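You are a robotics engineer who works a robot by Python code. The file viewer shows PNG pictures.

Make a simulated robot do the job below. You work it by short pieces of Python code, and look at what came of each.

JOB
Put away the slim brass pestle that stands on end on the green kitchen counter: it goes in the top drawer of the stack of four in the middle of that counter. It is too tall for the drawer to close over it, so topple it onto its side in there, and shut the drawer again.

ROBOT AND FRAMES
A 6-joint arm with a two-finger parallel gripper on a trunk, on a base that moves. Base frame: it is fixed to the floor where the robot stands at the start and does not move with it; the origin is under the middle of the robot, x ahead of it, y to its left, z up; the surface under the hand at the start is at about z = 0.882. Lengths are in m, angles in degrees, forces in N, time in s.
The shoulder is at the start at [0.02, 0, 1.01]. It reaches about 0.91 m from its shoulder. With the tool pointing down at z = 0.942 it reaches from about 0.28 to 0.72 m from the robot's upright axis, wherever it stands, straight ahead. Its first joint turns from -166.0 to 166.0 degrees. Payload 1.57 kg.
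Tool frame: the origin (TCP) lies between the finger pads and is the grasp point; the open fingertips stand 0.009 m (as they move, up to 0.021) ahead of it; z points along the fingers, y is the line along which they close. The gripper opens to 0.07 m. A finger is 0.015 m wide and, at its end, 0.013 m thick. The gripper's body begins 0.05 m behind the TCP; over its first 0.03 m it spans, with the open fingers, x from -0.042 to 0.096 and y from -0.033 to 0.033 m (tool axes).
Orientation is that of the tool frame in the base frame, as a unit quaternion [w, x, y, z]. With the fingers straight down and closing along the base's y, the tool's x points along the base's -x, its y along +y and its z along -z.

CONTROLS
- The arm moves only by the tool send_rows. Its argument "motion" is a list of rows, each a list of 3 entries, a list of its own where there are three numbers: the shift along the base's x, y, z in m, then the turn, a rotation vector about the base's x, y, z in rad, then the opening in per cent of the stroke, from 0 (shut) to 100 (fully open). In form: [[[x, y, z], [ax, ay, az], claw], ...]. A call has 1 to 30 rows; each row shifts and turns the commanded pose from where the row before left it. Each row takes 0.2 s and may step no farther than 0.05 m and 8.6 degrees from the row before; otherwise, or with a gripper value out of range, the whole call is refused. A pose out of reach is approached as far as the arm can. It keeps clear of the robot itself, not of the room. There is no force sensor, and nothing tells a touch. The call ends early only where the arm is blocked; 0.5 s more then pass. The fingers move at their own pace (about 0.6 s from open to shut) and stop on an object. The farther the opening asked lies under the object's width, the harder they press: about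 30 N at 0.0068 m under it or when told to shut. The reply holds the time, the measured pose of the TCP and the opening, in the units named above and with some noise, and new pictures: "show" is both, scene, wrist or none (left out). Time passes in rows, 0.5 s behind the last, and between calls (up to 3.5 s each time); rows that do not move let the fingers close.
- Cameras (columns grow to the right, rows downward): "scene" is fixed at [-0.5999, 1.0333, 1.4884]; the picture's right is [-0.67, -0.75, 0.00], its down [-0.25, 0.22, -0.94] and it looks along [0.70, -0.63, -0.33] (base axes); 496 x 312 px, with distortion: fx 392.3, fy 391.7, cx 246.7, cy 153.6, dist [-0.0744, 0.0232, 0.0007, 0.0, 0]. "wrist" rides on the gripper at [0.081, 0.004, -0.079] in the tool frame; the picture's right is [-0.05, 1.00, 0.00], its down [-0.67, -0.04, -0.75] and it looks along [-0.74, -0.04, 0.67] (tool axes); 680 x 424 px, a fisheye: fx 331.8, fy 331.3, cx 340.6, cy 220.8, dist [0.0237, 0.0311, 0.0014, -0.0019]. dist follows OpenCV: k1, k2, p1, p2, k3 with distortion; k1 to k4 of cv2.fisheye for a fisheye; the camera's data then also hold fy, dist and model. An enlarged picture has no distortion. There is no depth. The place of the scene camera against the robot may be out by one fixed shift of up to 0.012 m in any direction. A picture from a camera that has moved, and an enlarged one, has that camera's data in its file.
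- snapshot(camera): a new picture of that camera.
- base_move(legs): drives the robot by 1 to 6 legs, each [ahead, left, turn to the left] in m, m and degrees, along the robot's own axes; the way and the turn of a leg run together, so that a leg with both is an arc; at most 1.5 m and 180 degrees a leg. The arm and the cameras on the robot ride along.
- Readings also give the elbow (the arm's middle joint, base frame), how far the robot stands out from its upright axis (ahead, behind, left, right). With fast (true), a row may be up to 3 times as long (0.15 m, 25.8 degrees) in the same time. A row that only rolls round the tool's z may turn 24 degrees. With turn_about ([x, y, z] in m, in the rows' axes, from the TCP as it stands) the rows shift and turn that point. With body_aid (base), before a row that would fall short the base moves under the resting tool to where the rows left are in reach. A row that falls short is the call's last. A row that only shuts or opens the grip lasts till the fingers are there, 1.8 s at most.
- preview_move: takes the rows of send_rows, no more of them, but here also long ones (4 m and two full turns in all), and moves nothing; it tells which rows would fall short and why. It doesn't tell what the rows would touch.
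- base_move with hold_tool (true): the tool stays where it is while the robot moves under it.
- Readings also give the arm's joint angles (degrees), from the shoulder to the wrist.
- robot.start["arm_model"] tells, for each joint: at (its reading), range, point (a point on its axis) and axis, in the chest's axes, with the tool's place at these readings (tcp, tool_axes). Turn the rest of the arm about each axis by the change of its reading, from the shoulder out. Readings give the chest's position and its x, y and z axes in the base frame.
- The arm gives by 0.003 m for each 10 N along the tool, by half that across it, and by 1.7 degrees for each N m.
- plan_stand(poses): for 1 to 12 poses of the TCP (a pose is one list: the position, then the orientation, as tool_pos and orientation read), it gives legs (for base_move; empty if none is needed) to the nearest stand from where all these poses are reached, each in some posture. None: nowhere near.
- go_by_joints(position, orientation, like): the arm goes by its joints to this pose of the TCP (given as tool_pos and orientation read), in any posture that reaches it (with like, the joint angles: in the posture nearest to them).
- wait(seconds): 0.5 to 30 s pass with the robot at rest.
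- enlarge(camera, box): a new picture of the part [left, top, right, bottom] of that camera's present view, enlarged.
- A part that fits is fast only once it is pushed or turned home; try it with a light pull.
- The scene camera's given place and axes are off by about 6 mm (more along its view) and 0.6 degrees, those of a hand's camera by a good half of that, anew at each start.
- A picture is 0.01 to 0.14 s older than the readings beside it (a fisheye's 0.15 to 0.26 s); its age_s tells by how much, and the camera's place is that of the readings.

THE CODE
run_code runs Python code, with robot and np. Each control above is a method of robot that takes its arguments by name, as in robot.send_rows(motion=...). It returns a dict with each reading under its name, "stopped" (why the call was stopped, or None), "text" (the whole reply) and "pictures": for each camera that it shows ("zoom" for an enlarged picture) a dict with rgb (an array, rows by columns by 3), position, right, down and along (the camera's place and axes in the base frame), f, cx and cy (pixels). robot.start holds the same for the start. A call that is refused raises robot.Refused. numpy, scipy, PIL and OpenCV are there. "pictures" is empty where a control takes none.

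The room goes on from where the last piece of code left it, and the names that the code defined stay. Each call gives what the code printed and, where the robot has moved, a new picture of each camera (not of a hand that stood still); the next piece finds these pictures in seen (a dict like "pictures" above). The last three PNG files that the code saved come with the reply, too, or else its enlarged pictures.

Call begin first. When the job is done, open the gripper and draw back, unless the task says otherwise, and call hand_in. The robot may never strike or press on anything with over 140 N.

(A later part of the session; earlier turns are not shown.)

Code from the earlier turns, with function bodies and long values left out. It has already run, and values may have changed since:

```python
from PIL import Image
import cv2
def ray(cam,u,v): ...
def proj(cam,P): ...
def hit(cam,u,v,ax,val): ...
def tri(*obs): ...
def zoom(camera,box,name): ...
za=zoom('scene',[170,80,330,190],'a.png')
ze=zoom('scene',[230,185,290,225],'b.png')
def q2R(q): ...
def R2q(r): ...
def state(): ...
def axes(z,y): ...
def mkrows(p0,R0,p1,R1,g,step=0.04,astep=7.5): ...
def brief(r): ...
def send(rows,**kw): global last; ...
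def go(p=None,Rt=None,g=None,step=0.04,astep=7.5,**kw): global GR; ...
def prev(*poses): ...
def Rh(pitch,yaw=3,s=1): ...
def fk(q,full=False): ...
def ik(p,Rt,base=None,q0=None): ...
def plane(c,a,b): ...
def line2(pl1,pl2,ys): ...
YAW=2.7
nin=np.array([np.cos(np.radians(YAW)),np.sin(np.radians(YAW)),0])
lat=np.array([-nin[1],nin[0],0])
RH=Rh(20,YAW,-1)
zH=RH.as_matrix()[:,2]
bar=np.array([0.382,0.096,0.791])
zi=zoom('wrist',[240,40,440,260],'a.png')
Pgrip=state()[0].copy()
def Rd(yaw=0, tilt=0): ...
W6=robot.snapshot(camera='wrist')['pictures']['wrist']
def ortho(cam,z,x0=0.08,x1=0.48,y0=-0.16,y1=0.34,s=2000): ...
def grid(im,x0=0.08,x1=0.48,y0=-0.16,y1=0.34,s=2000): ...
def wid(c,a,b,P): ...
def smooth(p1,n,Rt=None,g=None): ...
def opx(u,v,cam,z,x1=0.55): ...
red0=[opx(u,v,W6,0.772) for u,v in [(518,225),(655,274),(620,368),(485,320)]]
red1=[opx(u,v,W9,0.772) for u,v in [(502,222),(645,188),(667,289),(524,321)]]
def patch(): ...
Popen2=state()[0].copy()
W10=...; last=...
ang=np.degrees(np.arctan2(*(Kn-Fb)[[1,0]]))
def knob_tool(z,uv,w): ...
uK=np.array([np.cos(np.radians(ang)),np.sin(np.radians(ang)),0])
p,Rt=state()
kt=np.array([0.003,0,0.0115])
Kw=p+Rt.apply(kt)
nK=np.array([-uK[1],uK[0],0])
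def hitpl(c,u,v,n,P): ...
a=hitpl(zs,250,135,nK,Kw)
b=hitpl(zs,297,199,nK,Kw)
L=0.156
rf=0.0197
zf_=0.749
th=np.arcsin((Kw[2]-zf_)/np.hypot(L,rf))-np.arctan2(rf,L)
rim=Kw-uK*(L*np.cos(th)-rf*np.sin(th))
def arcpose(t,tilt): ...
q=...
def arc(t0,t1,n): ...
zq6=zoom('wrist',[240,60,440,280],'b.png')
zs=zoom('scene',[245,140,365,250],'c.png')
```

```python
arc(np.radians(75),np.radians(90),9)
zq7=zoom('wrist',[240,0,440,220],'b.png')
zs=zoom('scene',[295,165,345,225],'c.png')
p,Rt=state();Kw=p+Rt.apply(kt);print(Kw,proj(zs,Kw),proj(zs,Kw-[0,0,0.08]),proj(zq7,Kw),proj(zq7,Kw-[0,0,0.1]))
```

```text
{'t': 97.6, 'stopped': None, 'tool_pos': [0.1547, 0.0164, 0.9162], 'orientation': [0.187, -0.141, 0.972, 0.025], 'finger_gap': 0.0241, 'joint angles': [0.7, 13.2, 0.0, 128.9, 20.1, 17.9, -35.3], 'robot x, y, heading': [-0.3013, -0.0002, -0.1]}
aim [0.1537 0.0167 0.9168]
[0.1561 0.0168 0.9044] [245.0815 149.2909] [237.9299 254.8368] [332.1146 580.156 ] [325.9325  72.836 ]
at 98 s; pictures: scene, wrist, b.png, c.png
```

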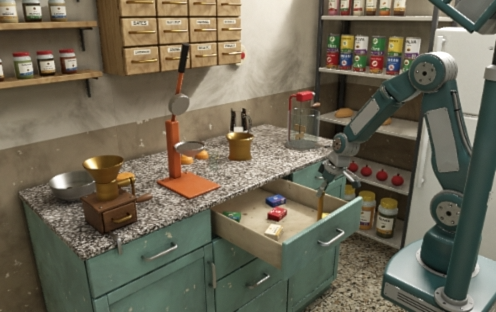

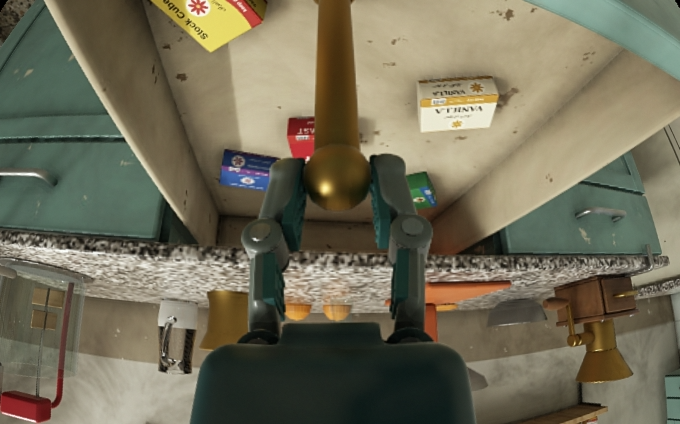

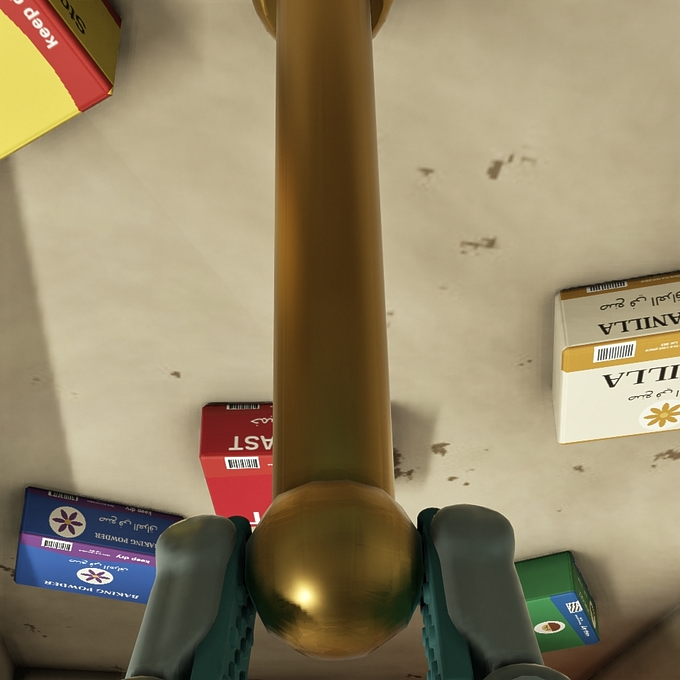

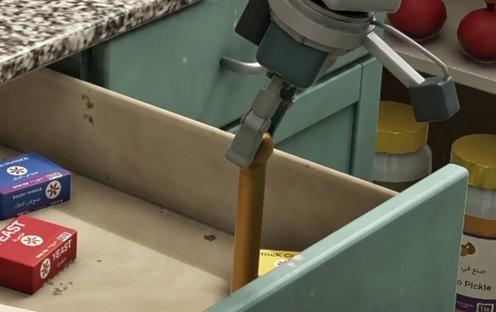

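```python
send([[[0,0,-0.0015],[0,0,0],0],[[0,0,0],[0,0,0],0],[[0,0,0],[0,0,0],28],[[0,0,0],[0,0,0],38],[[0,0,0],[0,0,0],48]])
robot.wait(seconds=1)
send([[[0,0,0],[0,0,0],70]]);GR=70
zq8=zoom('wrist',[240,0,440,220],'a.png')
p,Rt=state()
go(p-Rt.apply([0,0,0.05]),Rt,step=0.012)
robot.wait(seconds=0.5)
zq9=zoom('wrist',[240,0,440,220],'b.png')
zs=zoom('scene',[285,155,355,235],'c.png')
```

```text
{'t': 98.9, 'stopped': None, 'tool_pos': [0.1545, 0.0168, 0.9142], 'orientation': [0.187, -0.141, 0.972, 0.028], 'finger_gap': 0.0341, 'joint angles': [0.8, 13.5, 0.0, 128.8, 21.4, 17.9, -36.5], 'robot x, y, heading': [-0.3014, -0.0002, -0.1]}
{'t': 100.4, 'stopped': None, 'tool_pos': [0.1542, 0.0164, 0.9151], 'orientation': [0.187, -0.141, 0.972, 0.027], 'finger_gap': 0.0488, 'joint angles': [0.9, 13.4, 0.0, 128.8, 21.2, 18.0, -36.4], 'robot x, y, heading': [-0.3013, -0.0002, -0.1]}
{'t': 101.8, 'stopped': None, 'tool_pos': [0.1353, 0.0101, 0.9612], 'orientation': [0.187, -0.141, 0.972, 0.027], 'finger_gap': 0.0488, 'joint angles': [1.8, 5.4, 0.0, 129.7, 16.1, 24.9, -31.7], 'robot x, y, heading': [-0.3013, -0.0002, -0.1]}
at 102 s; pictures: scene, wrist, a.png, b.png, c.png
```

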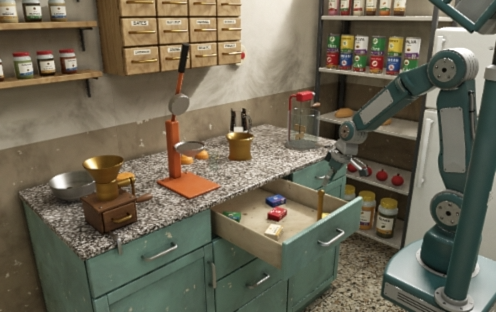

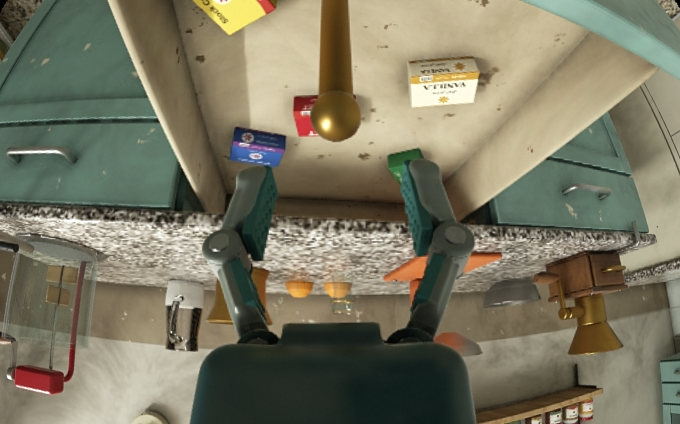

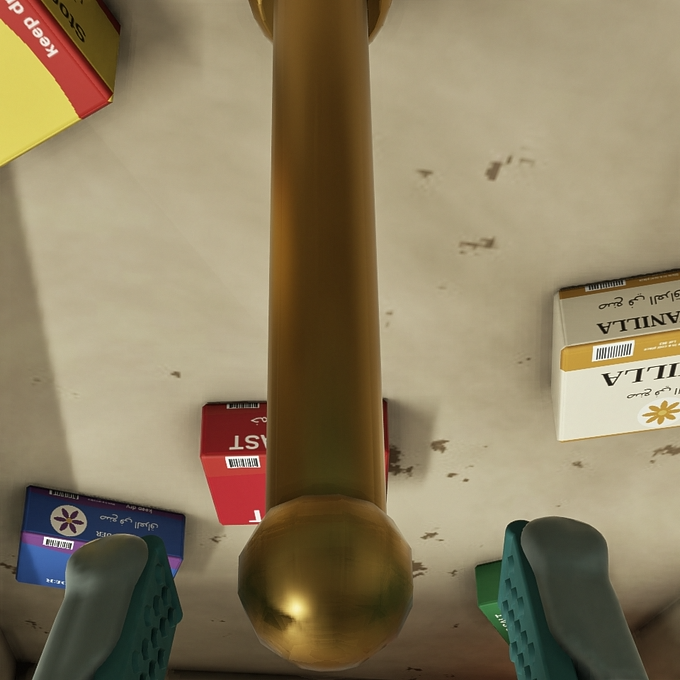

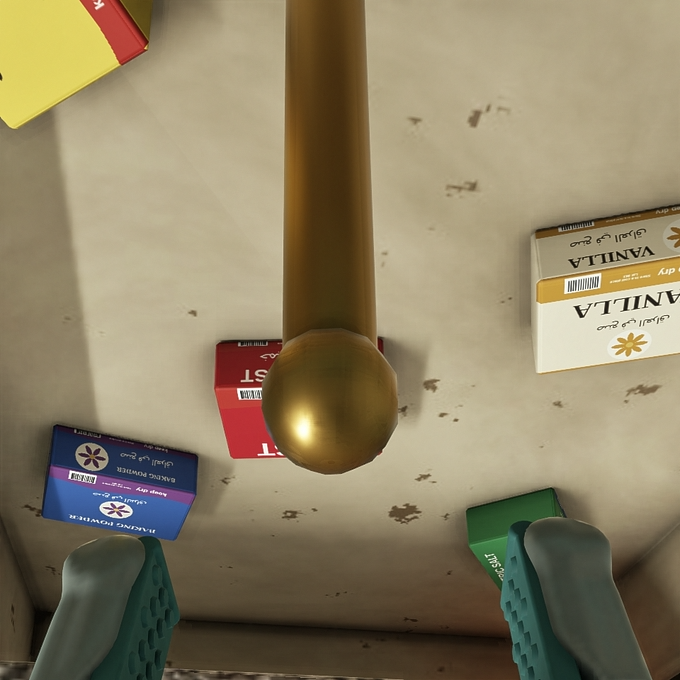

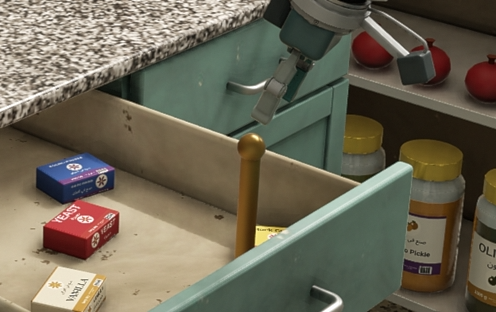

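```python
print(knob_tool(zq8,(326,582),175),knob_tool(zq9,(330,401),137),tri((zq8,326,582),(zq9,330,401)))
Ks=np.array([0.1555,0.0155,0.904])
RT=Rd(90+YAW,0)
P1=Ks-lat*0.045
prev((P1+[0,0,0.08],RT),(P1,RT),(Ks+lat*0.05,RT))
go(state()[0]+[0,0,0.03],state()[1],g=14)
go(P1+[0,0,0.08],RT)
robot.wait(seconds=0.5)
W12=robot.snapshot(camera='wrist')['pictures']['wrist']
zr=zoom('wrist',[240,30,440,250],'a.png');print(proj(zr,Ks))
```

```text
[0.158  0.0136 0.9035] [0.1559 0.0155 0.9051] (array([0.1586, 0.0149, 0.9031]), [0.0012, 0.0012])
every row is in reach
{'t': 103.1, 'stopped': None, 'tool_pos': [0.1364, 0.0121, 0.9908], 'orientation': [0.186, -0.141, 0.972, 0.027], 'finger_gap': 0.0097, 'joint angles': [1.8, 2.4, 0.0, 127.5, 13.5, 30.0, -28.7], 'robot x, y, heading': [-0.3014, -0.0002, -0.1]}
{'t': 105.7, 'stopped': None, 'tool_pos': [0.1568, -0.0312, 0.9831], 'orientation': [0.0, 0.724, -0.69, 0.0], 'finger_gap': 0.0097, 'joint angles': [4.2, 14.4, 0.0, 110.7, -0.1, 54.8, -97.0], 'robot x, y, heading': [-0.3013, -0.0002, -0.1]}
[351.3444 452.3465]
at 106 s; pictures: scene, wrist, a.png
```

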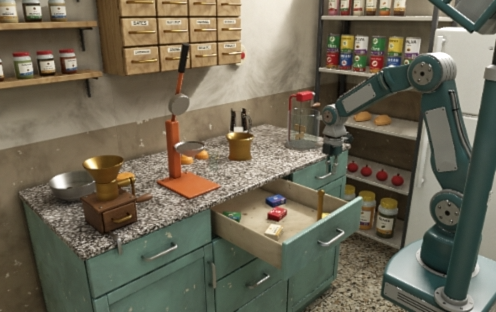

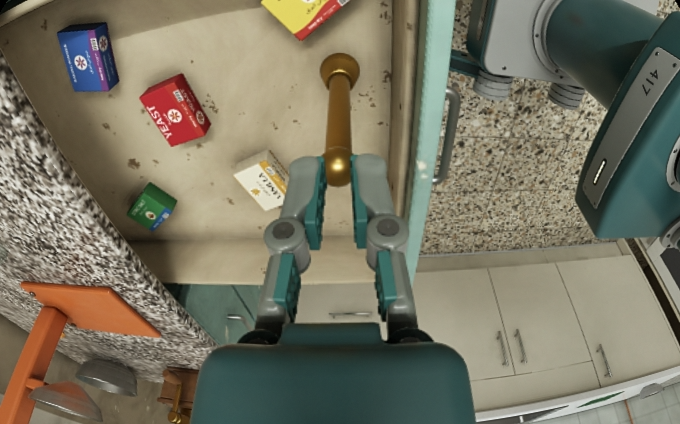

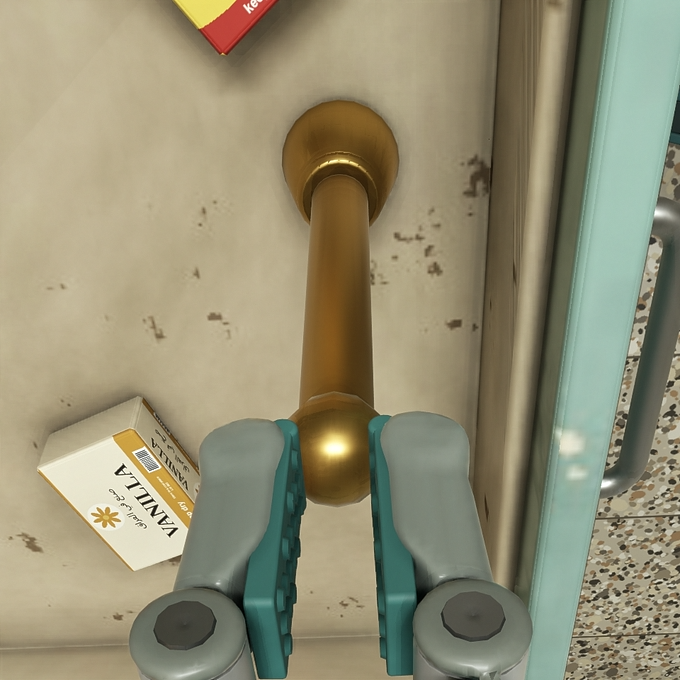

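```python
Ks,e=tri((zq8,326,582),(zq9,330,401),(zr,337,448));print(Ks,e)
print('foot',hit(zr,340,158,2,0.750),'wall',hit(zr,481,330,2,0.749),hit(zr,470,640,2,0.749))
P1=np.array([Ks[0],Ks[1],0.905])-lat*0.035
go(P1,RT,step=0.015)
robot.wait(seconds=0.5)
zr2=zoom('wrist',[240,110,440,330],'a.png');print(proj(zr2,Ks))
```

```text
[0.1587 0.015  0.903 ] [0.0012, 0.0011, 0.0001]
foot [0.1584 0.0147 0.75  ] wall [0.104  0.0804 0.749 ] [0.0895 0.2708 0.749 ]
{'t': 107.8, 'stopped': None, 'tool_pos': [0.16, -0.0181, 0.9068], 'orientation': [0.0, 0.723, -0.69, 0.0], 'finger_gap': 0.0097, 'joint angles': [2.6, 21.8, 0.0, 114.6, -0.1, 43.5, -95.1], 'robot x, y, heading': [-0.3013, -0.0002, -0.1]}
[352.1111 442.4003]
at 108 s; pictures: scene, wrist, a.png
```

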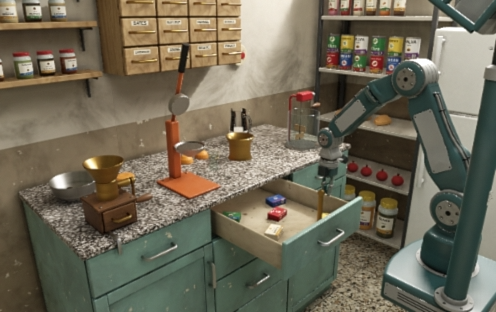

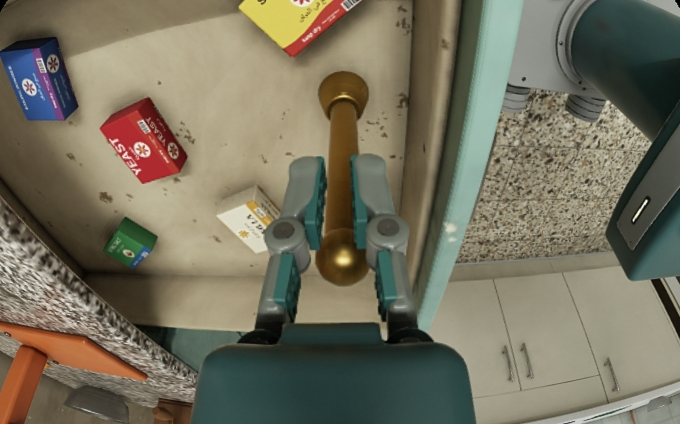

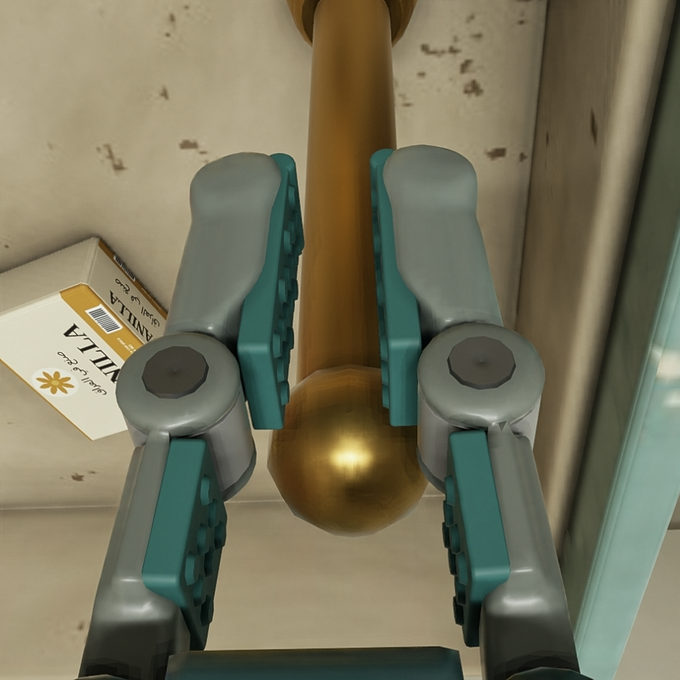

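```python
send([[[-0.002,0,-0.001],[0,0,0],GR]]+[[(lat*0.004).tolist(),[0,0,0],GR]]*18)
last=robot.wait(seconds=2)
zs=zoom('scene',[235,165,365,265],'c.png')
```

```text
{'t': 112.4, 'stopped': None, 'tool_pos': [0.1538, 0.0533, 0.9037], 'orientation': [0.0, 0.723, -0.69, 0.001], 'finger_gap': 0.0097, 'joint angles': [-6.7, 21.6, 0.0, 115.2, -0.2, 43.1, -85.7], 'robot x, y, heading': [-0.3013, -0.0002, -0.1]}
at 115 s; pictures: scene, wrist, c.png
```

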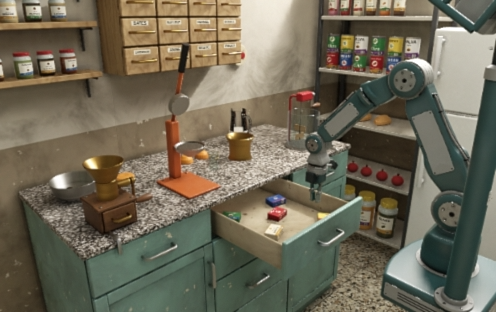

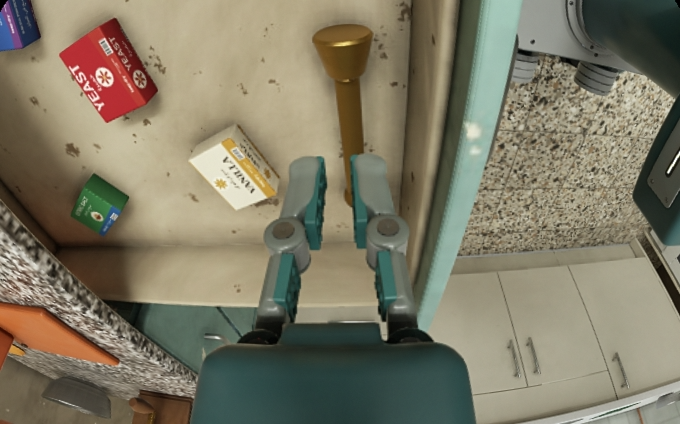

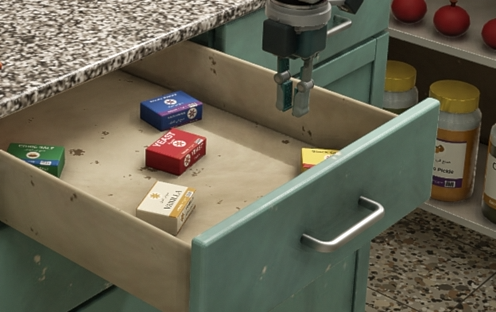

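```python
rr=np.array([opx(u,v,W10,0.772,x1=0.48) for u,v in [(513,219),(653,184),(677,285),(535,318)]])
d=rr[0]-rr[1]+rr[3]-rr[2];Rc=rr.mean(0);ra=np.degrees(np.arctan2(-d[0],d[1]));print(Rc,ra)
Rtarget=np.array(red0).mean(0)+(Rc-np.array(red1).mean(0));print(Rtarget)
RB=Rd(90+ra,0)
prev(([Rc[0],Rc[1],0.90],RB),([Rc[0],Rc[1],0.77],RB),([Rtarget[0],Rtarget[1],0.77],Rd(90-19.6,0)))
go([Rc[0],Rc[1],0.90],RB,g=100,step=0.03)
go([Rc[0],Rc[1],0.82],RB,step=0.02)
robot.wait(seconds=0.5)
W13=robot.snapshot(camera='wrist')['pictures']['wrist']
zb1=zoom('wrist',[220,20,460,260],'a.png');print([proj(zb1,P) for P in rr])
zs=zoom('scene',[225,130,345,250],'c.png')
```

```text
[0.3358 0.0455 0.772 ] 13.557192929535649
[0.3165 0.0524 0.772 ]
every row is in reach
{'t': 116.6, 'stopped': None, 'tool_pos': [0.3368, 0.0452, 0.9014], 'orientation': [0.001, 0.786, -0.618, -0.004], 'finger_gap': 0.0696, 'joint angles': [-3.9, 46.6, 0.0, 71.7, 0.3, 61.8, -99.8], 'robot x, y, heading': [-0.3013, -0.0002, -0.1]}
{'t': 118.1, 'stopped': None, 'tool_pos': [0.3355, 0.0455, 0.8203], 'orientation': [0.0, 0.786, -0.618, 0.002], 'finger_gap': 0.0696, 'joint angles': [-4.1, 52.8, 0.0, 74.2, -0.2, 52.9, -99.3], 'robot x, y, heading': [-0.3013, -0.0002, -0.1]}
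[array([235.6785, 491.6084]), array([164.8564, 157.8334]), array([487.847 , 140.7749]), array([458.4021, 485.655 ])]
at 119 s; pictures: scene, wrist, a.png, c.png
```

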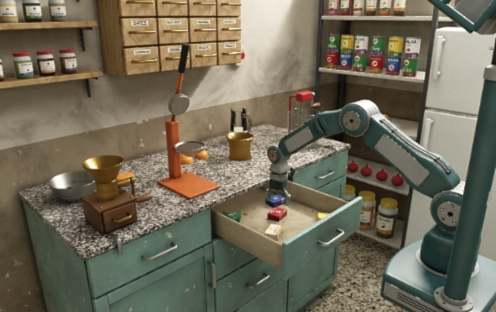

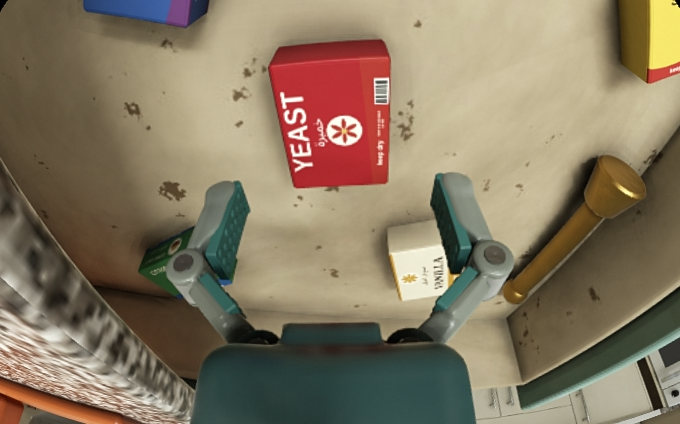

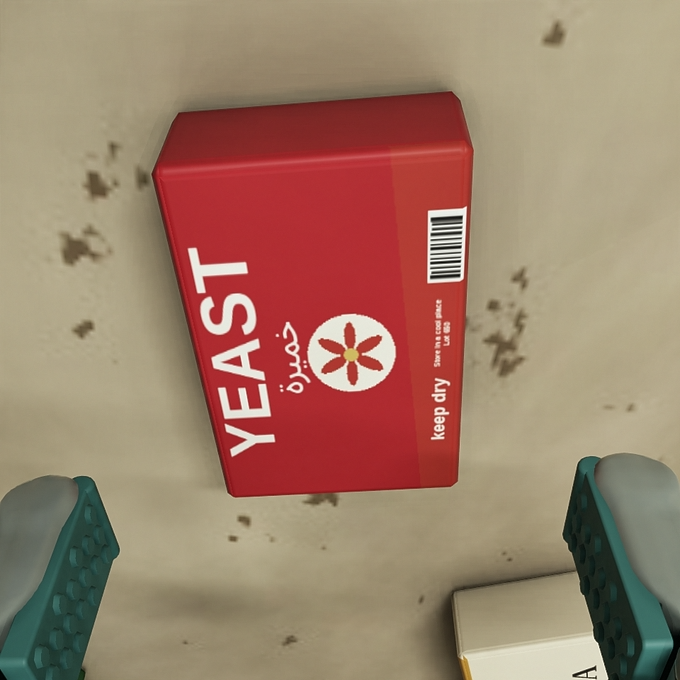

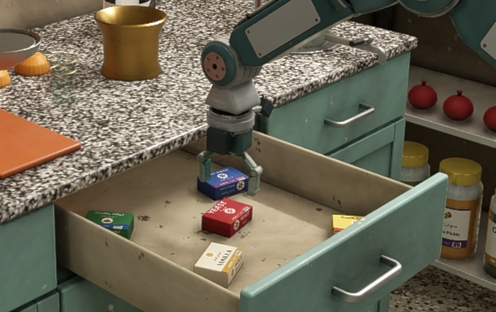

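```python
go([Rc[0]+0.001,Rc[1]+0.001,0.771],RB,step=0.012)
send([[[0,0,0],[0,0,0],75],[[0,0,0],[0,0,0],62]]);GR=62
zb2=zoom('wrist',[220,60,460,300],'a.png')
```

```text
{'t': 120.0, 'stopped': None, 'tool_pos': [0.3379, 0.0461, 0.7698], 'orientation': [-0.001, 0.786, -0.618, 0.002], 'finger_gap': 0.0696, 'joint angles': [-4.1, 57.8, 0.0, 73.4, 0.1, 48.5, -99.6], 'robot x, y, heading': [-0.3013, -0.0002, -0.1]}
{'t': 121.1, 'stopped': None, 'tool_pos': [0.337, 0.0468, 0.7713], 'orientation': [-0.001, 0.786, -0.618, 0.002], 'finger_gap': 0.0495, 'joint angles': [-4.1, 57.7, 0.0, 73.4, 0.0, 48.6, -99.5], 'robot x, y, heading': [-0.3013, -0.0002, -0.1]}
at 121 s; pictures: scene, wrist, a.png
```

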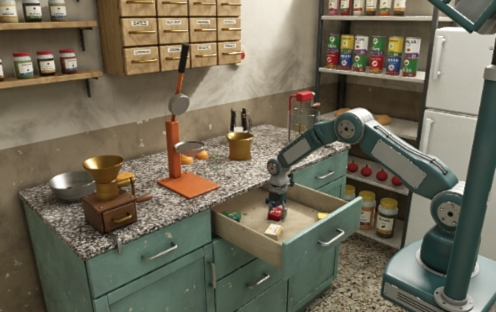

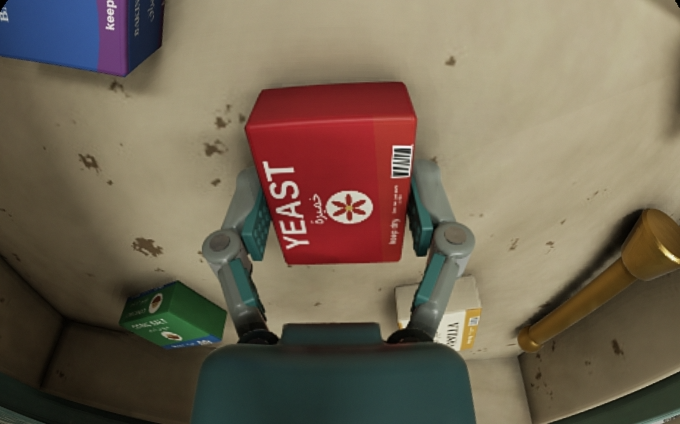

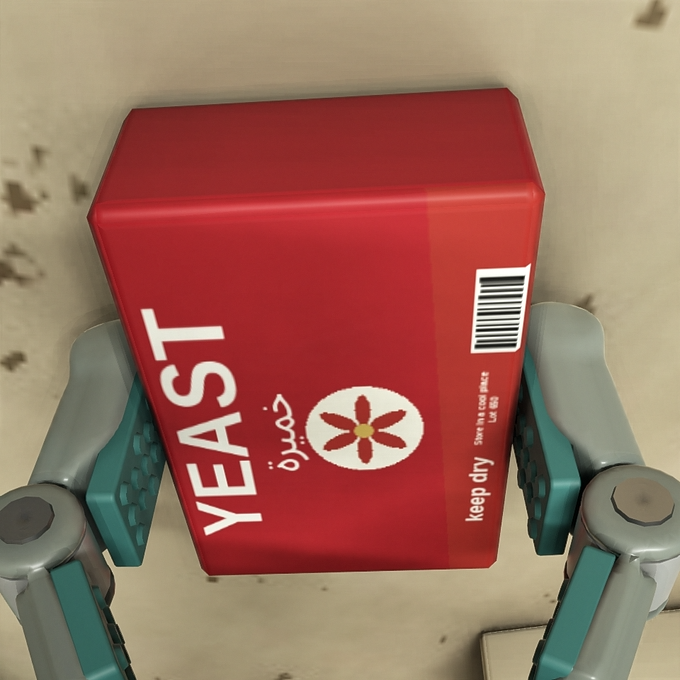

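```python
dP=Rtarget-Rc;dP[2]=0;da=np.radians(-19.6-ra)
send([[[0,0,0.003],[0,0,0],62]]+[[(dP/10).tolist(),[0,0,da/10],62]]*10+[[[0,0,-0.003],[0,0,0],62],[[0,0,0],[0,0,0],62],[[0,0,0],[0,0,0],62]])
send([[[0,0,0],[0,0,0],92]]);GR=92
go(state()[0]+[0,0,0.07],state()[1],step=0.015)
go([0.25,0.06,0.95],state()[1])
go([0.132,0.085,1.0],Rd(YAW,-15),g=100)
robot.wait(seconds=0.5)
W14=robot.snapshot(camera='wrist')['pictures']['wrist']
Image.fromarray(grid(ortho(W14,0.749,x0=0.03,x1=0.48),x0=0.03,x1=0.48)).save('b.png')
sh=Rc-np.array(red1).mean(0)
W6s=dict(W6);W6s['position']=W6['position']+[sh[0],sh[1],0]
Image.fromarray(((ortho(W14,0.76,x0=0.03,x1=0.48).astype(float)+ortho(W6s,0.76,x0=0.03,x1=0.48))/2).astype('uint8')).save('c.png')
```

```text
{'t': 124.0, 'stopped': None, 'tool_pos': [0.3185, 0.0533, 0.7707], 'orientation': [0.0, -0.576, 0.818, -0.002], 'finger_gap': 0.0495, 'joint angles': [-5.0, 55.3, 0.0, 78.5, -0.3, 46.0, -65.1], 'robot x, y, heading': [-0.3013, -0.0002, -0.1]}
{'t': 124.6, 'stopped': None, 'tool_pos': [0.3187, 0.0536, 0.7701], 'orientation': [0.001, -0.576, 0.818, -0.002], 'finger_gap': 0.0646, 'joint angles': [-4.9, 55.4, 0.0, 78.6, -0.2, 45.8, -65.2], 'robot x, y, heading': [-0.3014, -0.0002, -0.0]}
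{'t': 126.0, 'stopped': None, 'tool_pos': [0.3186, 0.0536, 0.8403], 'orientation': [0.001, -0.576, 0.818, -0.003], 'finger_gap': 0.0646, 'joint angles': [-5.0, 48.4, 0.0, 79.2, -0.1, 52.2, -65.2], 'robot x, y, heading': [-0.3013, -0.0002, -0.1]}
{'t': 127.3, 'stopped': None, 'tool_pos': [0.2488, 0.0617, 0.9492], 'orientation': [0.001, -0.576, 0.818, -0.003], 'finger_gap': 0.0646, 'joint angles': [-6.3, 29.9, 0.0, 93.0, -0.2, 56.8, -63.9], 'robot x, y, heading': [-0.3014, -0.0002, -0.1]}
{'t': 129.8, 'stopped': None, 'tool_pos': [0.133, 0.0832, 1.0015], 'orientation': [-0.129, -0.025, 0.991, -0.003], 'finger_gap': 0.0697, 'joint angles': [-10.1, 18.0, 0.0, 103.6, 2.1, 73.0, 6.4], 'robot x, y, heading': [-0.3014, -0.0002, -0.1]}
at 130 s; pictures: scene, wrist, b.png, c.png
```

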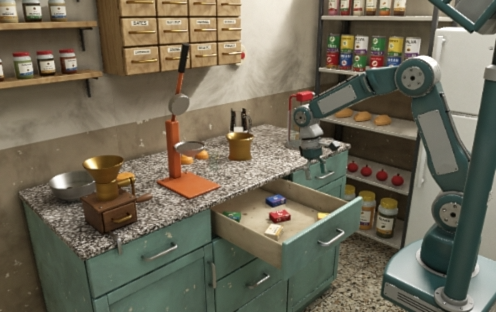

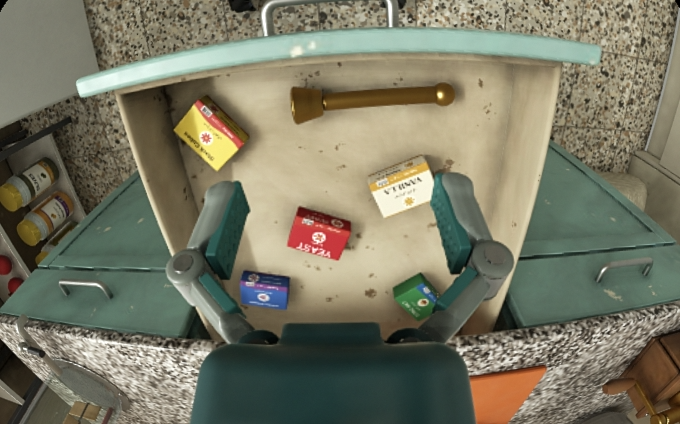

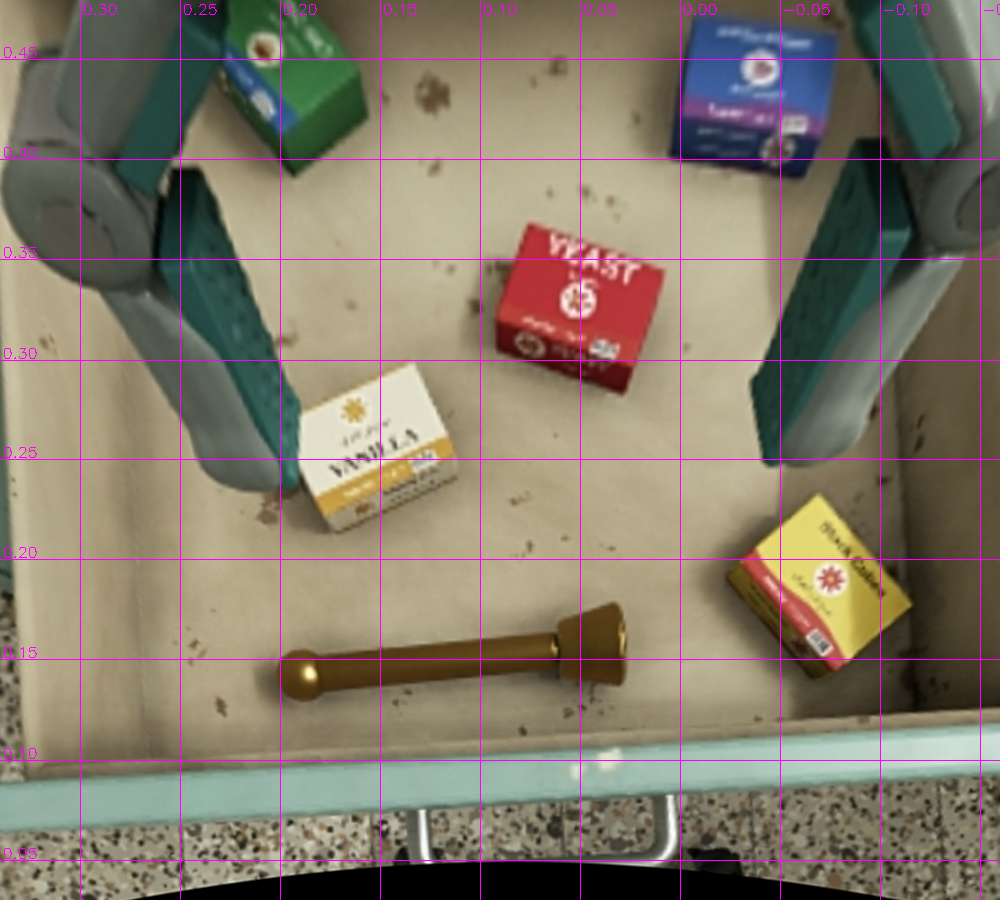

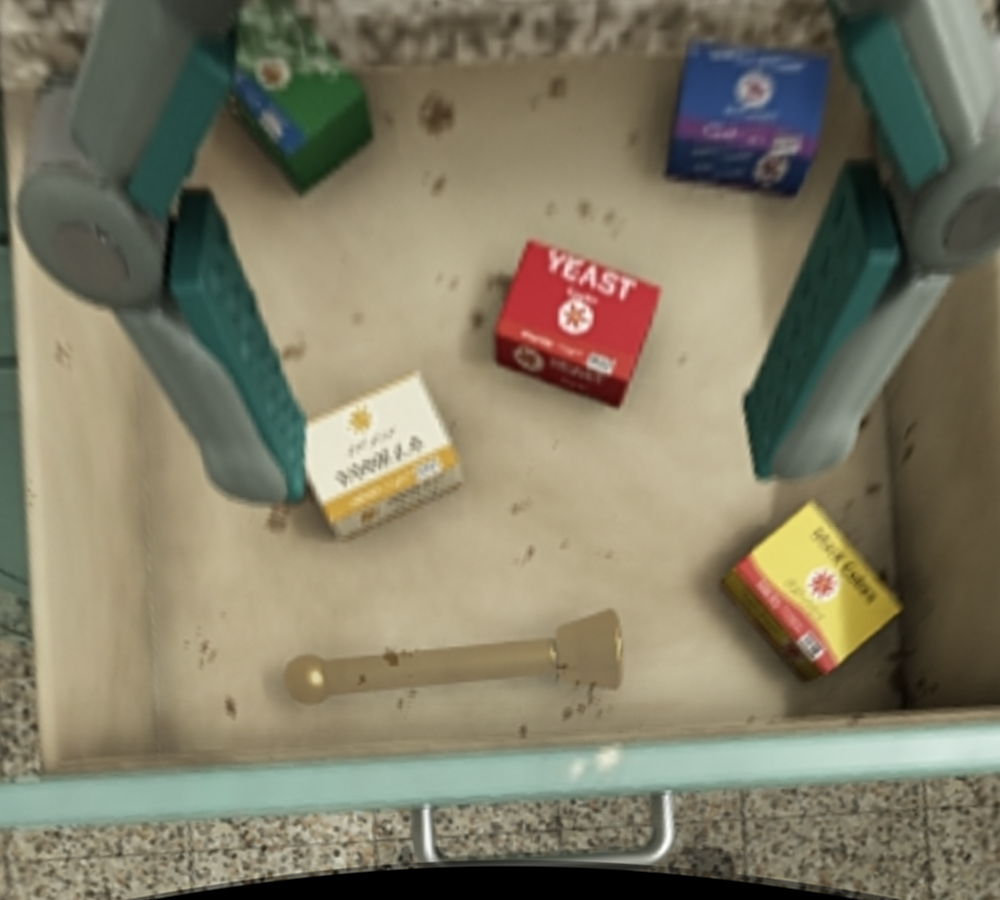

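```python
go([0.10,0.08,1.02],Rd(YAW,10),g=55)
last=robot.base_move(legs=[[-0.142,0,0]]);brief(last)
pt=[0.04,0.077,0.98];Rt=Rh(30,YAW,-1)
q1,e=ik(pt,Rt,q0=[-10,30,0,130,10,-40,-95]);print(q1,e)
last=robot.go_by_joints(position=pt,orientation=R2q(Rt),like=q1.tolist());brief(last)
prev(([0.003,0.075,0.90],Rh(36,YAW,-1)),(Popen2-0.042*zH,RH),(Popen2,RH),(Pgrip+nin*0.005,RH))
go([0.003,0.075,0.90],Rh(36,YAW,-1),step=0.03)
go(Popen2-0.042*zH,RH,step=0.025)
```

```text
{'t': 131.4, 'stopped': None, 'tool_pos': [0.1, 0.0799, 1.0195], 'orientation': [0.085, -0.023, 0.996, 0.003], 'finger_gap': 0.0385, 'joint angles': [-12.2, 0.2, 0.0, 122.8, -2.0, 47.3, 10.7], 'robot x, y, heading': [-0.3015, -0.0002, -0.1]}
{'t': 132.8, 'stopped': None, 'tool_pos': [-0.0412, 0.0787, 1.0197], 'orientation': [0.084, -0.023, 0.996, 0.003], 'finger_gap': 0.0385, 'joint angles': [-12.2, 0.2, 0.0, 122.8, -2.0, 47.4, 10.7], 'robot x, y, heading': [-0.4442, 0.0006, 0.2]}
[ -12.9    8.6    0.   140.5   18.4  -29.9 -100.8] 0.0
{'t': 135.8, 'stopped': None, 'tool_pos': [0.0401, 0.0762, 0.979], 'orientation': [-0.362, 0.625, -0.6, 0.344], 'finger_gap': 0.0385, 'joint angles': [-12.8, 8.1, 0.0, 140.6, 18.0, -29.5, -100.4], 'robot x, y, heading': [-0.4445, 0.0006, 0.2]}
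would fall short: row 2 (row 2: joint 3 at its end (1 is at the shoulder); short by 0.082 m and 14.0 degrees; another posture of the arm reaches the last pose; with body_aid the robot looks for a place from which the rows are in reach)
{'t': 137.4, 'stopped': None, 'tool_pos': [0.0038, 0.0755, 0.9018], 'orientation': [-0.328, 0.647, -0.612, 0.315], 'finger_gap': 0.0385, 'joint angles': [-13.7, 16.8, 0.0, 146.2, 14.5, -37.7, -95.4], 'robot x, y, heading': [-0.4445, 0.0006, 0.2]}
{'t': 137.9, 'stopped': None, 'tool_pos': [0.0053, 0.0746, 0.8863], 'orientation': [-0.34, 0.641, -0.606, 0.326], 'finger_gap': 0.0385, 'joint angles': [-13.8, 20.8, 0.0, 146.6, 13.3, -43.9, -93.8], 'robot x, y, heading': [-0.4445, 0.0006, 0.2]}
at 138 s; pictures: scene, wrist
```

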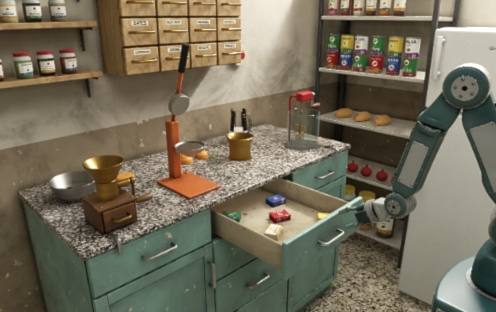

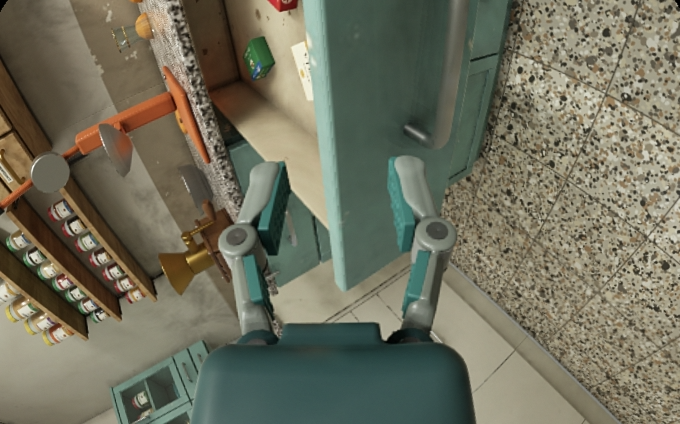

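```python
print(last['text'])
A=Popen2-0.040*zH
prev(([0.004,0.075,0.85],Rh(34,YAW,-1)),(A+[0,0,0.008],Rh(28,YAW,-1)),(A,RH))
for P_,R_ in (([0.004,0.075,0.85],Rh(34,YAW,-1)),(A+[0,0,0.008],Rh(28,YAW,-1)),(A,RH)): print(ik(P_,R_))
```

```text
t: 137.9
tool_pos: [0.0053, 0.0746, 0.8863]
orientation: [-0.34, 0.641, -0.606, 0.326]
finger_gap: 0.0385
joint angles: [-13.8, 20.8, 0.0, 146.6, 13.3, -43.9, -93.8]
elbow: [-0.2667, 0.0412, 1.3359]
out of reach, approached as far as the arm can: row 1 (row 1: joint 3 at its end (1 is at the shoulder); short by 0.009 m and 2.0 degrees)
joints allow a turn about the tool's z of: [260.0, -80.0]
robot x, y, heading: [-0.4445, 0.0006, 0.2]
stands out: [0.485, 0.373, 0.323, 0.318]
chest position: [-0.4444, 0.0026, 1.0095]
chest axes: [[1.0, -0.0006, -0.0011], [0.0006, 1.0, -0.0011], [0.0011, 0.0011, 1.0]]
every row is in reach
(array([-13.9,  28.9,   0. , 145.7,  12.3, -50.7, -91.5]), 0.0)
(array([-14.4,  40. ,   0. , 144.6,  11.5, -66.5, -89. ]), 0.0)
(array([-14.9,  47. ,   0. , 143.9,  11.9, -80.6, -87.7]), 0.0)
at 138 s; pictures: scene, wrist
```

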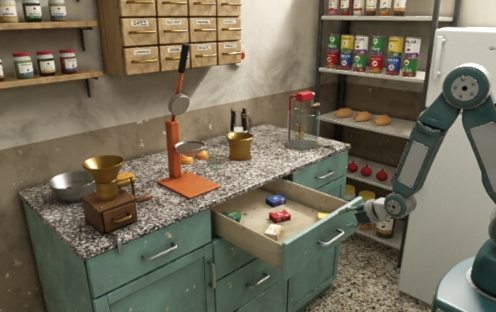

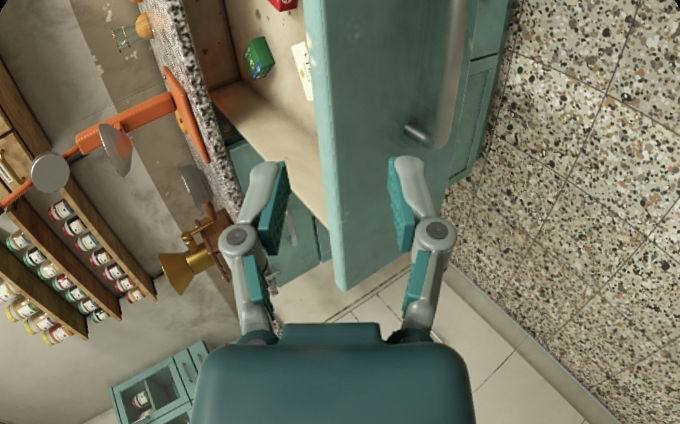

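```python
for P_,R_ in (([0.004,0.075,0.85],Rh(34,YAW,-1)),(A+[0,0,0.008],Rh(28,YAW,-1)),(A,RH)): go(P_,R_,step=0.02)
print(np.linalg.norm(state()[0]-A))
if np.linalg.norm(state()[0]-A)<0.005:
    go(Popen2-0.002*zH,RH,step=0.01)
zi2=zoom('wrist',[240,80,440,300],'a.png')
```

```text
{'t': 138.7, 'stopped': None, 'tool_pos': [0.0041, 0.0754, 0.8493], 'orientation': [-0.341, 0.636, -0.61, 0.328], 'finger_gap': 0.0385, 'joint angles': [-14.2, 28.7, 0.0, 146.0, 12.5, -51.4, -91.3], 'robot x, y, heading': [-0.4445, 0.0006, 0.2]}
{'t': 139.5, 'stopped': None, 'tool_pos': [0.0038, 0.0765, 0.8147], 'orientation': [-0.373, 0.623, -0.592, 0.351], 'finger_gap': 0.0385, 'joint angles': [-14.3, 39.3, 0.0, 145.1, 10.7, -66.0, -88.8], 'robot x, y, heading': [-0.4444, 0.0006, 0.2]}
{'t': 140.3, 'stopped': None, 'tool_pos': [0.0053, 0.0758, 0.8056], 'orientation': [-0.415, 0.592, -0.564, 0.399], 'finger_gap': 0.0385, 'joint angles': [-14.9, 46.8, 0.0, 144.2, 11.7, -81.1, -87.8], 'robot x, y, heading': [-0.4445, 0.0006, 0.2]}
0.0005995896915552668
{'t': 141.6, 'stopped': None, 'tool_pos': [0.0408, 0.0768, 0.7947], 'orientation': [-0.415, 0.592, -0.567, 0.395], 'finger_gap': 0.0385, 'joint angles': [-13.4, 48.5, 0.0, 137.9, 10.3, -76.2, -88.6], 'robot x, y, heading': [-0.4445, 0.0006, 0.2]}
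at 142 s; pictures: scene, wrist, a.png
```

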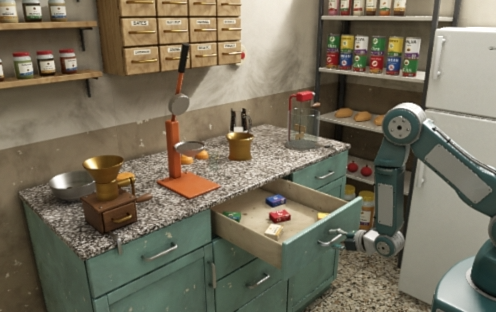

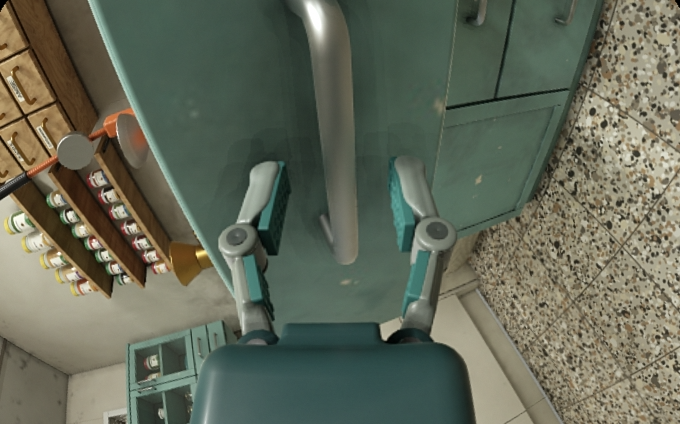

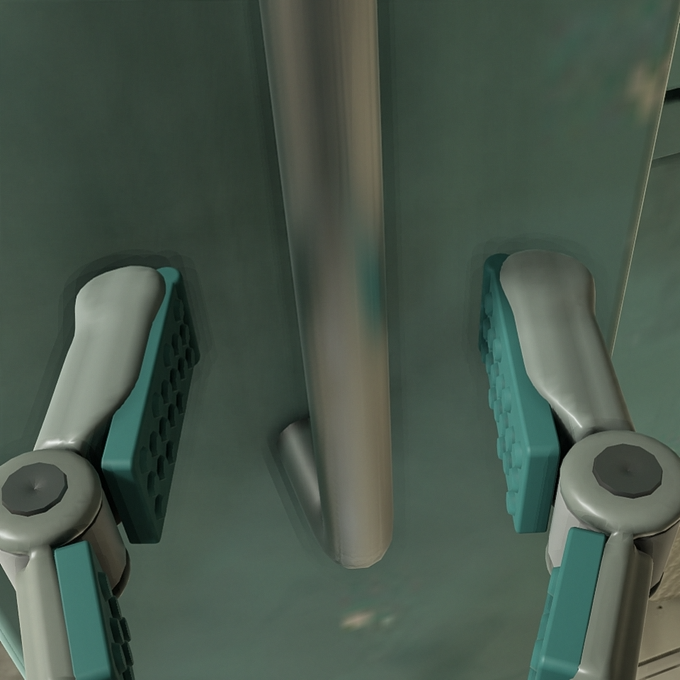

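```python
send([[[0.0005,0,-0.001],[0,0,0],55]]);GR=0
send([[[0,0,0],[0,0,0],0]])
p0=state()[0];D=(Pgrip-nin*0.015)-p0;D[2]=0;print(D,np.degrees(np.arctan2(D[1],D[0])))
smooth(p0+D*0.5,30)
zk=zoom('scene',[195,155,355,265],'a.png')
if not last['stopped']:
    p1=state()[0];D=(Pgrip-nin*0.015)-p1;D[2]=0
    smooth(p1+D,30)
zk=zoom('scene',[195,155,355,265],'b.png')
```

```text
{'t': 142.1, 'stopped': None, 'tool_pos': [0.0415, 0.0783, 0.793], 'orientation': [-0.415, 0.592, -0.567, 0.395], 'finger_gap': 0.0385, 'joint angles': [-13.4, 48.7, 0.0, 137.7, 10.4, -76.2, -88.6], 'robot x, y, heading': [-0.4445, 0.0006, 0.2]}
{'t': 142.9, 'stopped': None, 'tool_pos': [0.0418, 0.0779, 0.7924], 'orientation': [-0.414, 0.593, -0.566, 0.395], 'finger_gap': 0.0105, 'joint angles': [-13.4, 48.8, 0.0, 137.6, 10.4, -76.2, -88.8], 'robot x, y, heading': [-0.4445, 0.0006, 0.2]}
[0.3184 0.0183 0.    ] 3.2880940763190734
{'t': 149.1, 'stopped': None, 'tool_pos': [0.1996, 0.0877, 0.7931], 'orientation': [-0.413, 0.595, -0.566, 0.395], 'finger_gap': 0.0105, 'joint angles': [-9.9, 53.8, 0.0, 109.8, 8.3, -53.6, -92.6], 'robot x, y, heading': [-0.4445, 0.0005, 0.2]}
{'t': 155.3, 'stopped': None, 'tool_pos': [0.3607, 0.0953, 0.7916], 'orientation': [-0.415, 0.595, -0.565, 0.395], 'finger_gap': 0.0105, 'joint angles': [-8.1, 68.3, 0.0, 71.3, 9.9, -29.7, -96.9], 'robot x, y, heading': [-0.4445, 0.0006, 0.2]}
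at 155 s; pictures: scene, wrist, a.png, b.png
```

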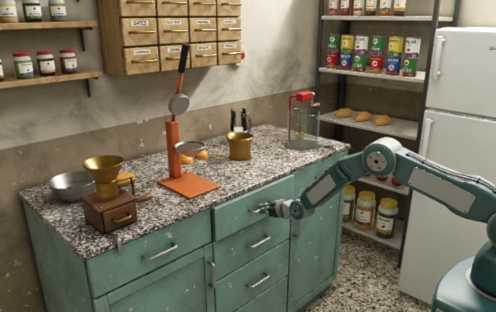

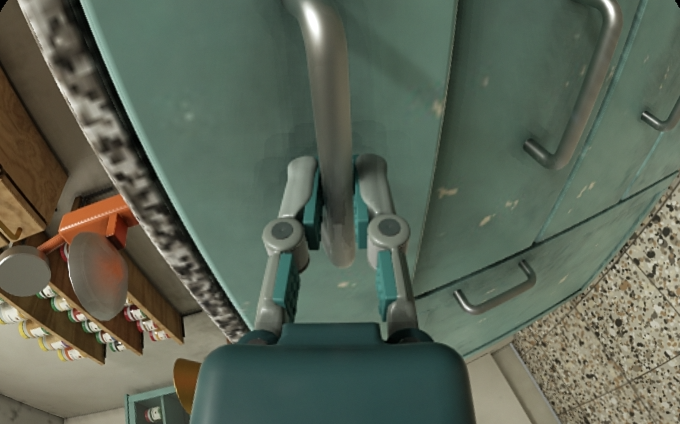

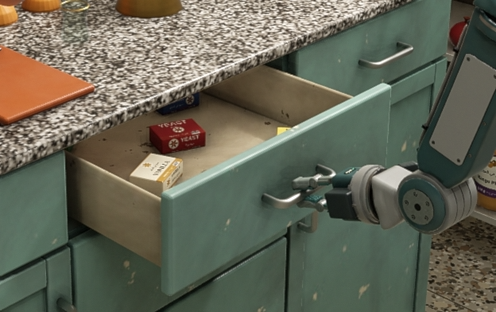

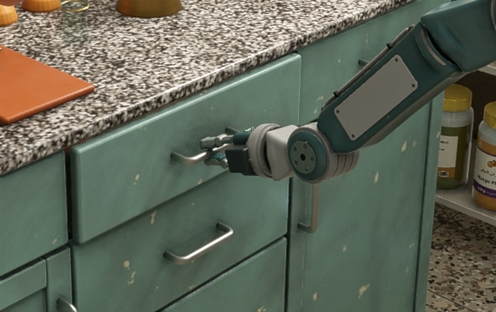

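```python
p1=state()[0];d=(Pgrip-p1)@nin+0.0025;print(d)
smooth(p1+nin*d,10)
GR=55
send([[[0,0,0],[0,0,0],55]])
go(Pgrip-0.045*zH,RH,step=0.012)
robot.wait(seconds=0.5)
zi3=zoom('wrist',[240,40,440,260],'a.png')
for nm,uv,uv0 in [('foot L',(315,460),None)]: pass
print(proj(zi3,[0.4049,0.2146,0.7844]),proj(zi,[0.4049,0.2146,0.7844]))
```

```text
0.01705927350808395
{'t': 157.4, 'stopped': None, 'tool_pos': [0.3742, 0.098, 0.7921], 'orientation': [-0.413, 0.595, -0.565, 0.395], 'finger_gap': 0.0105, 'joint angles': [-8.0, 70.3, 0.0, 66.5, 10.7, -27.0, -97.9], 'robot x, y, heading': [-0.4446, 0.0006, 0.2]}
{'t': 158.4, 'stopped': None, 'tool_pos': [0.3786, 0.0961, 0.7922], 'orientation': [-0.416, 0.593, -0.565, 0.395], 'finger_gap': 0.0384, 'joint angles': [-7.9, 70.8, 0.0, 65.6, 10.3, -26.9, -97.4], 'robot x, y, heading': [-0.4444, 0.0005, 0.2]}
{'t': 159.7, 'stopped': None, 'tool_pos': [0.3308, 0.0938, 0.8084], 'orientation': [-0.414, 0.591, -0.567, 0.397], 'finger_gap': 0.0384, 'joint angles': [-8.5, 62.9, 0.0, 80.6, 10.3, -33.8, -96.4], 'robot x, y, heading': [-0.4445, 0.0006, 0.2]}
[346.9044 609.7706] [359.4139 629.871 ]
at 160 s; pictures: scene, wrist, a.png
```

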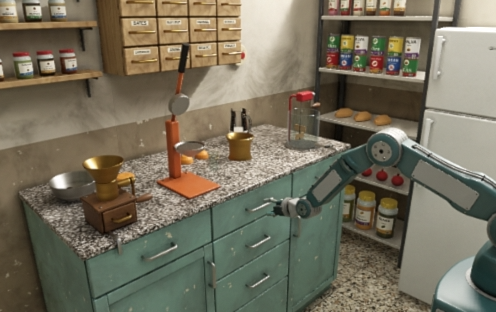

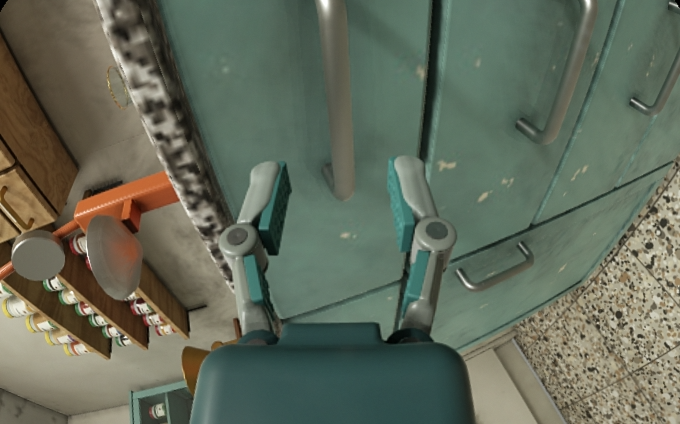

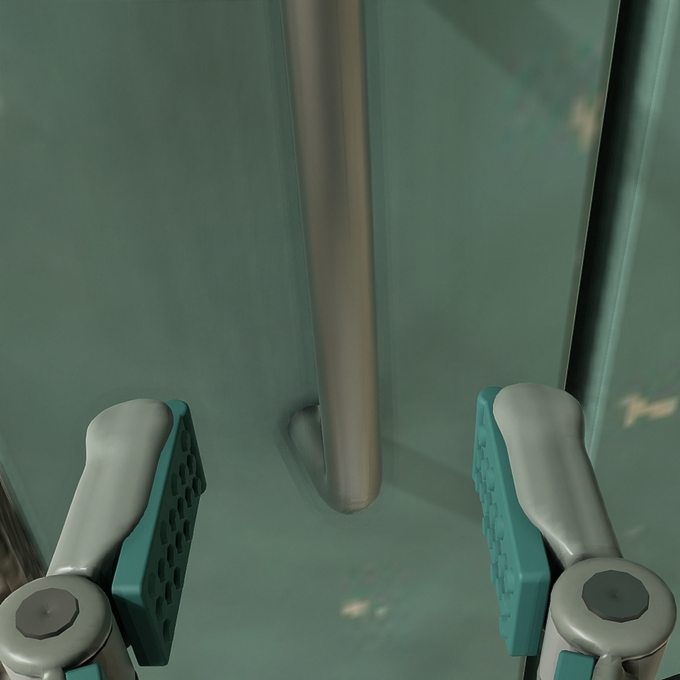

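```python
go([0.17,0.088,0.88],Rh(25,YAW,-1),g=100,step=0.025)
robot.wait(seconds=2)
ze2=zoom('scene',[230,185,290,225],'b.png')
Image.fromarray(np.vstack([ze['rgb'],ze2['rgb']])).save('b.png')
A_=ze['rgb'].astype(float).mean(2);B_=ze2['rgb'].astype(float).mean(2)
print('handle shift px',cv2.phaseCorrelate(A_[90:230,110:350].copy(),B_[90:230,110:350].copy()),'px per mm',np.linalg.norm(proj(ze,bar)-proj(ze,bar-nin*0.001)))
za2=zoom('scene',[170,80,330,190],'c.png')
Image.fromarray(np.vstack([za['rgb'],za2['rgb']])).save('c.png')
```

```text
{'t': 162.2, 'stopped': None, 'tool_pos': [0.1717, 0.088, 0.8793], 'orientation': [-0.39, 0.61, -0.582, 0.37], 'finger_gap': 0.0697, 'joint angles': [-10.6, 37.5, 0.0, 118.5, 10.6, -41.5, -94.6], 'robot x, y, heading': [-0.4445, 0.0006, 0.2]}
handle shift px ((-0.016963046859672204, -0.0391114721094965), 0.9871216371455456) px per mm 1.5906792313349898
at 164 s; pictures: scene, wrist, b.png, c.png
```

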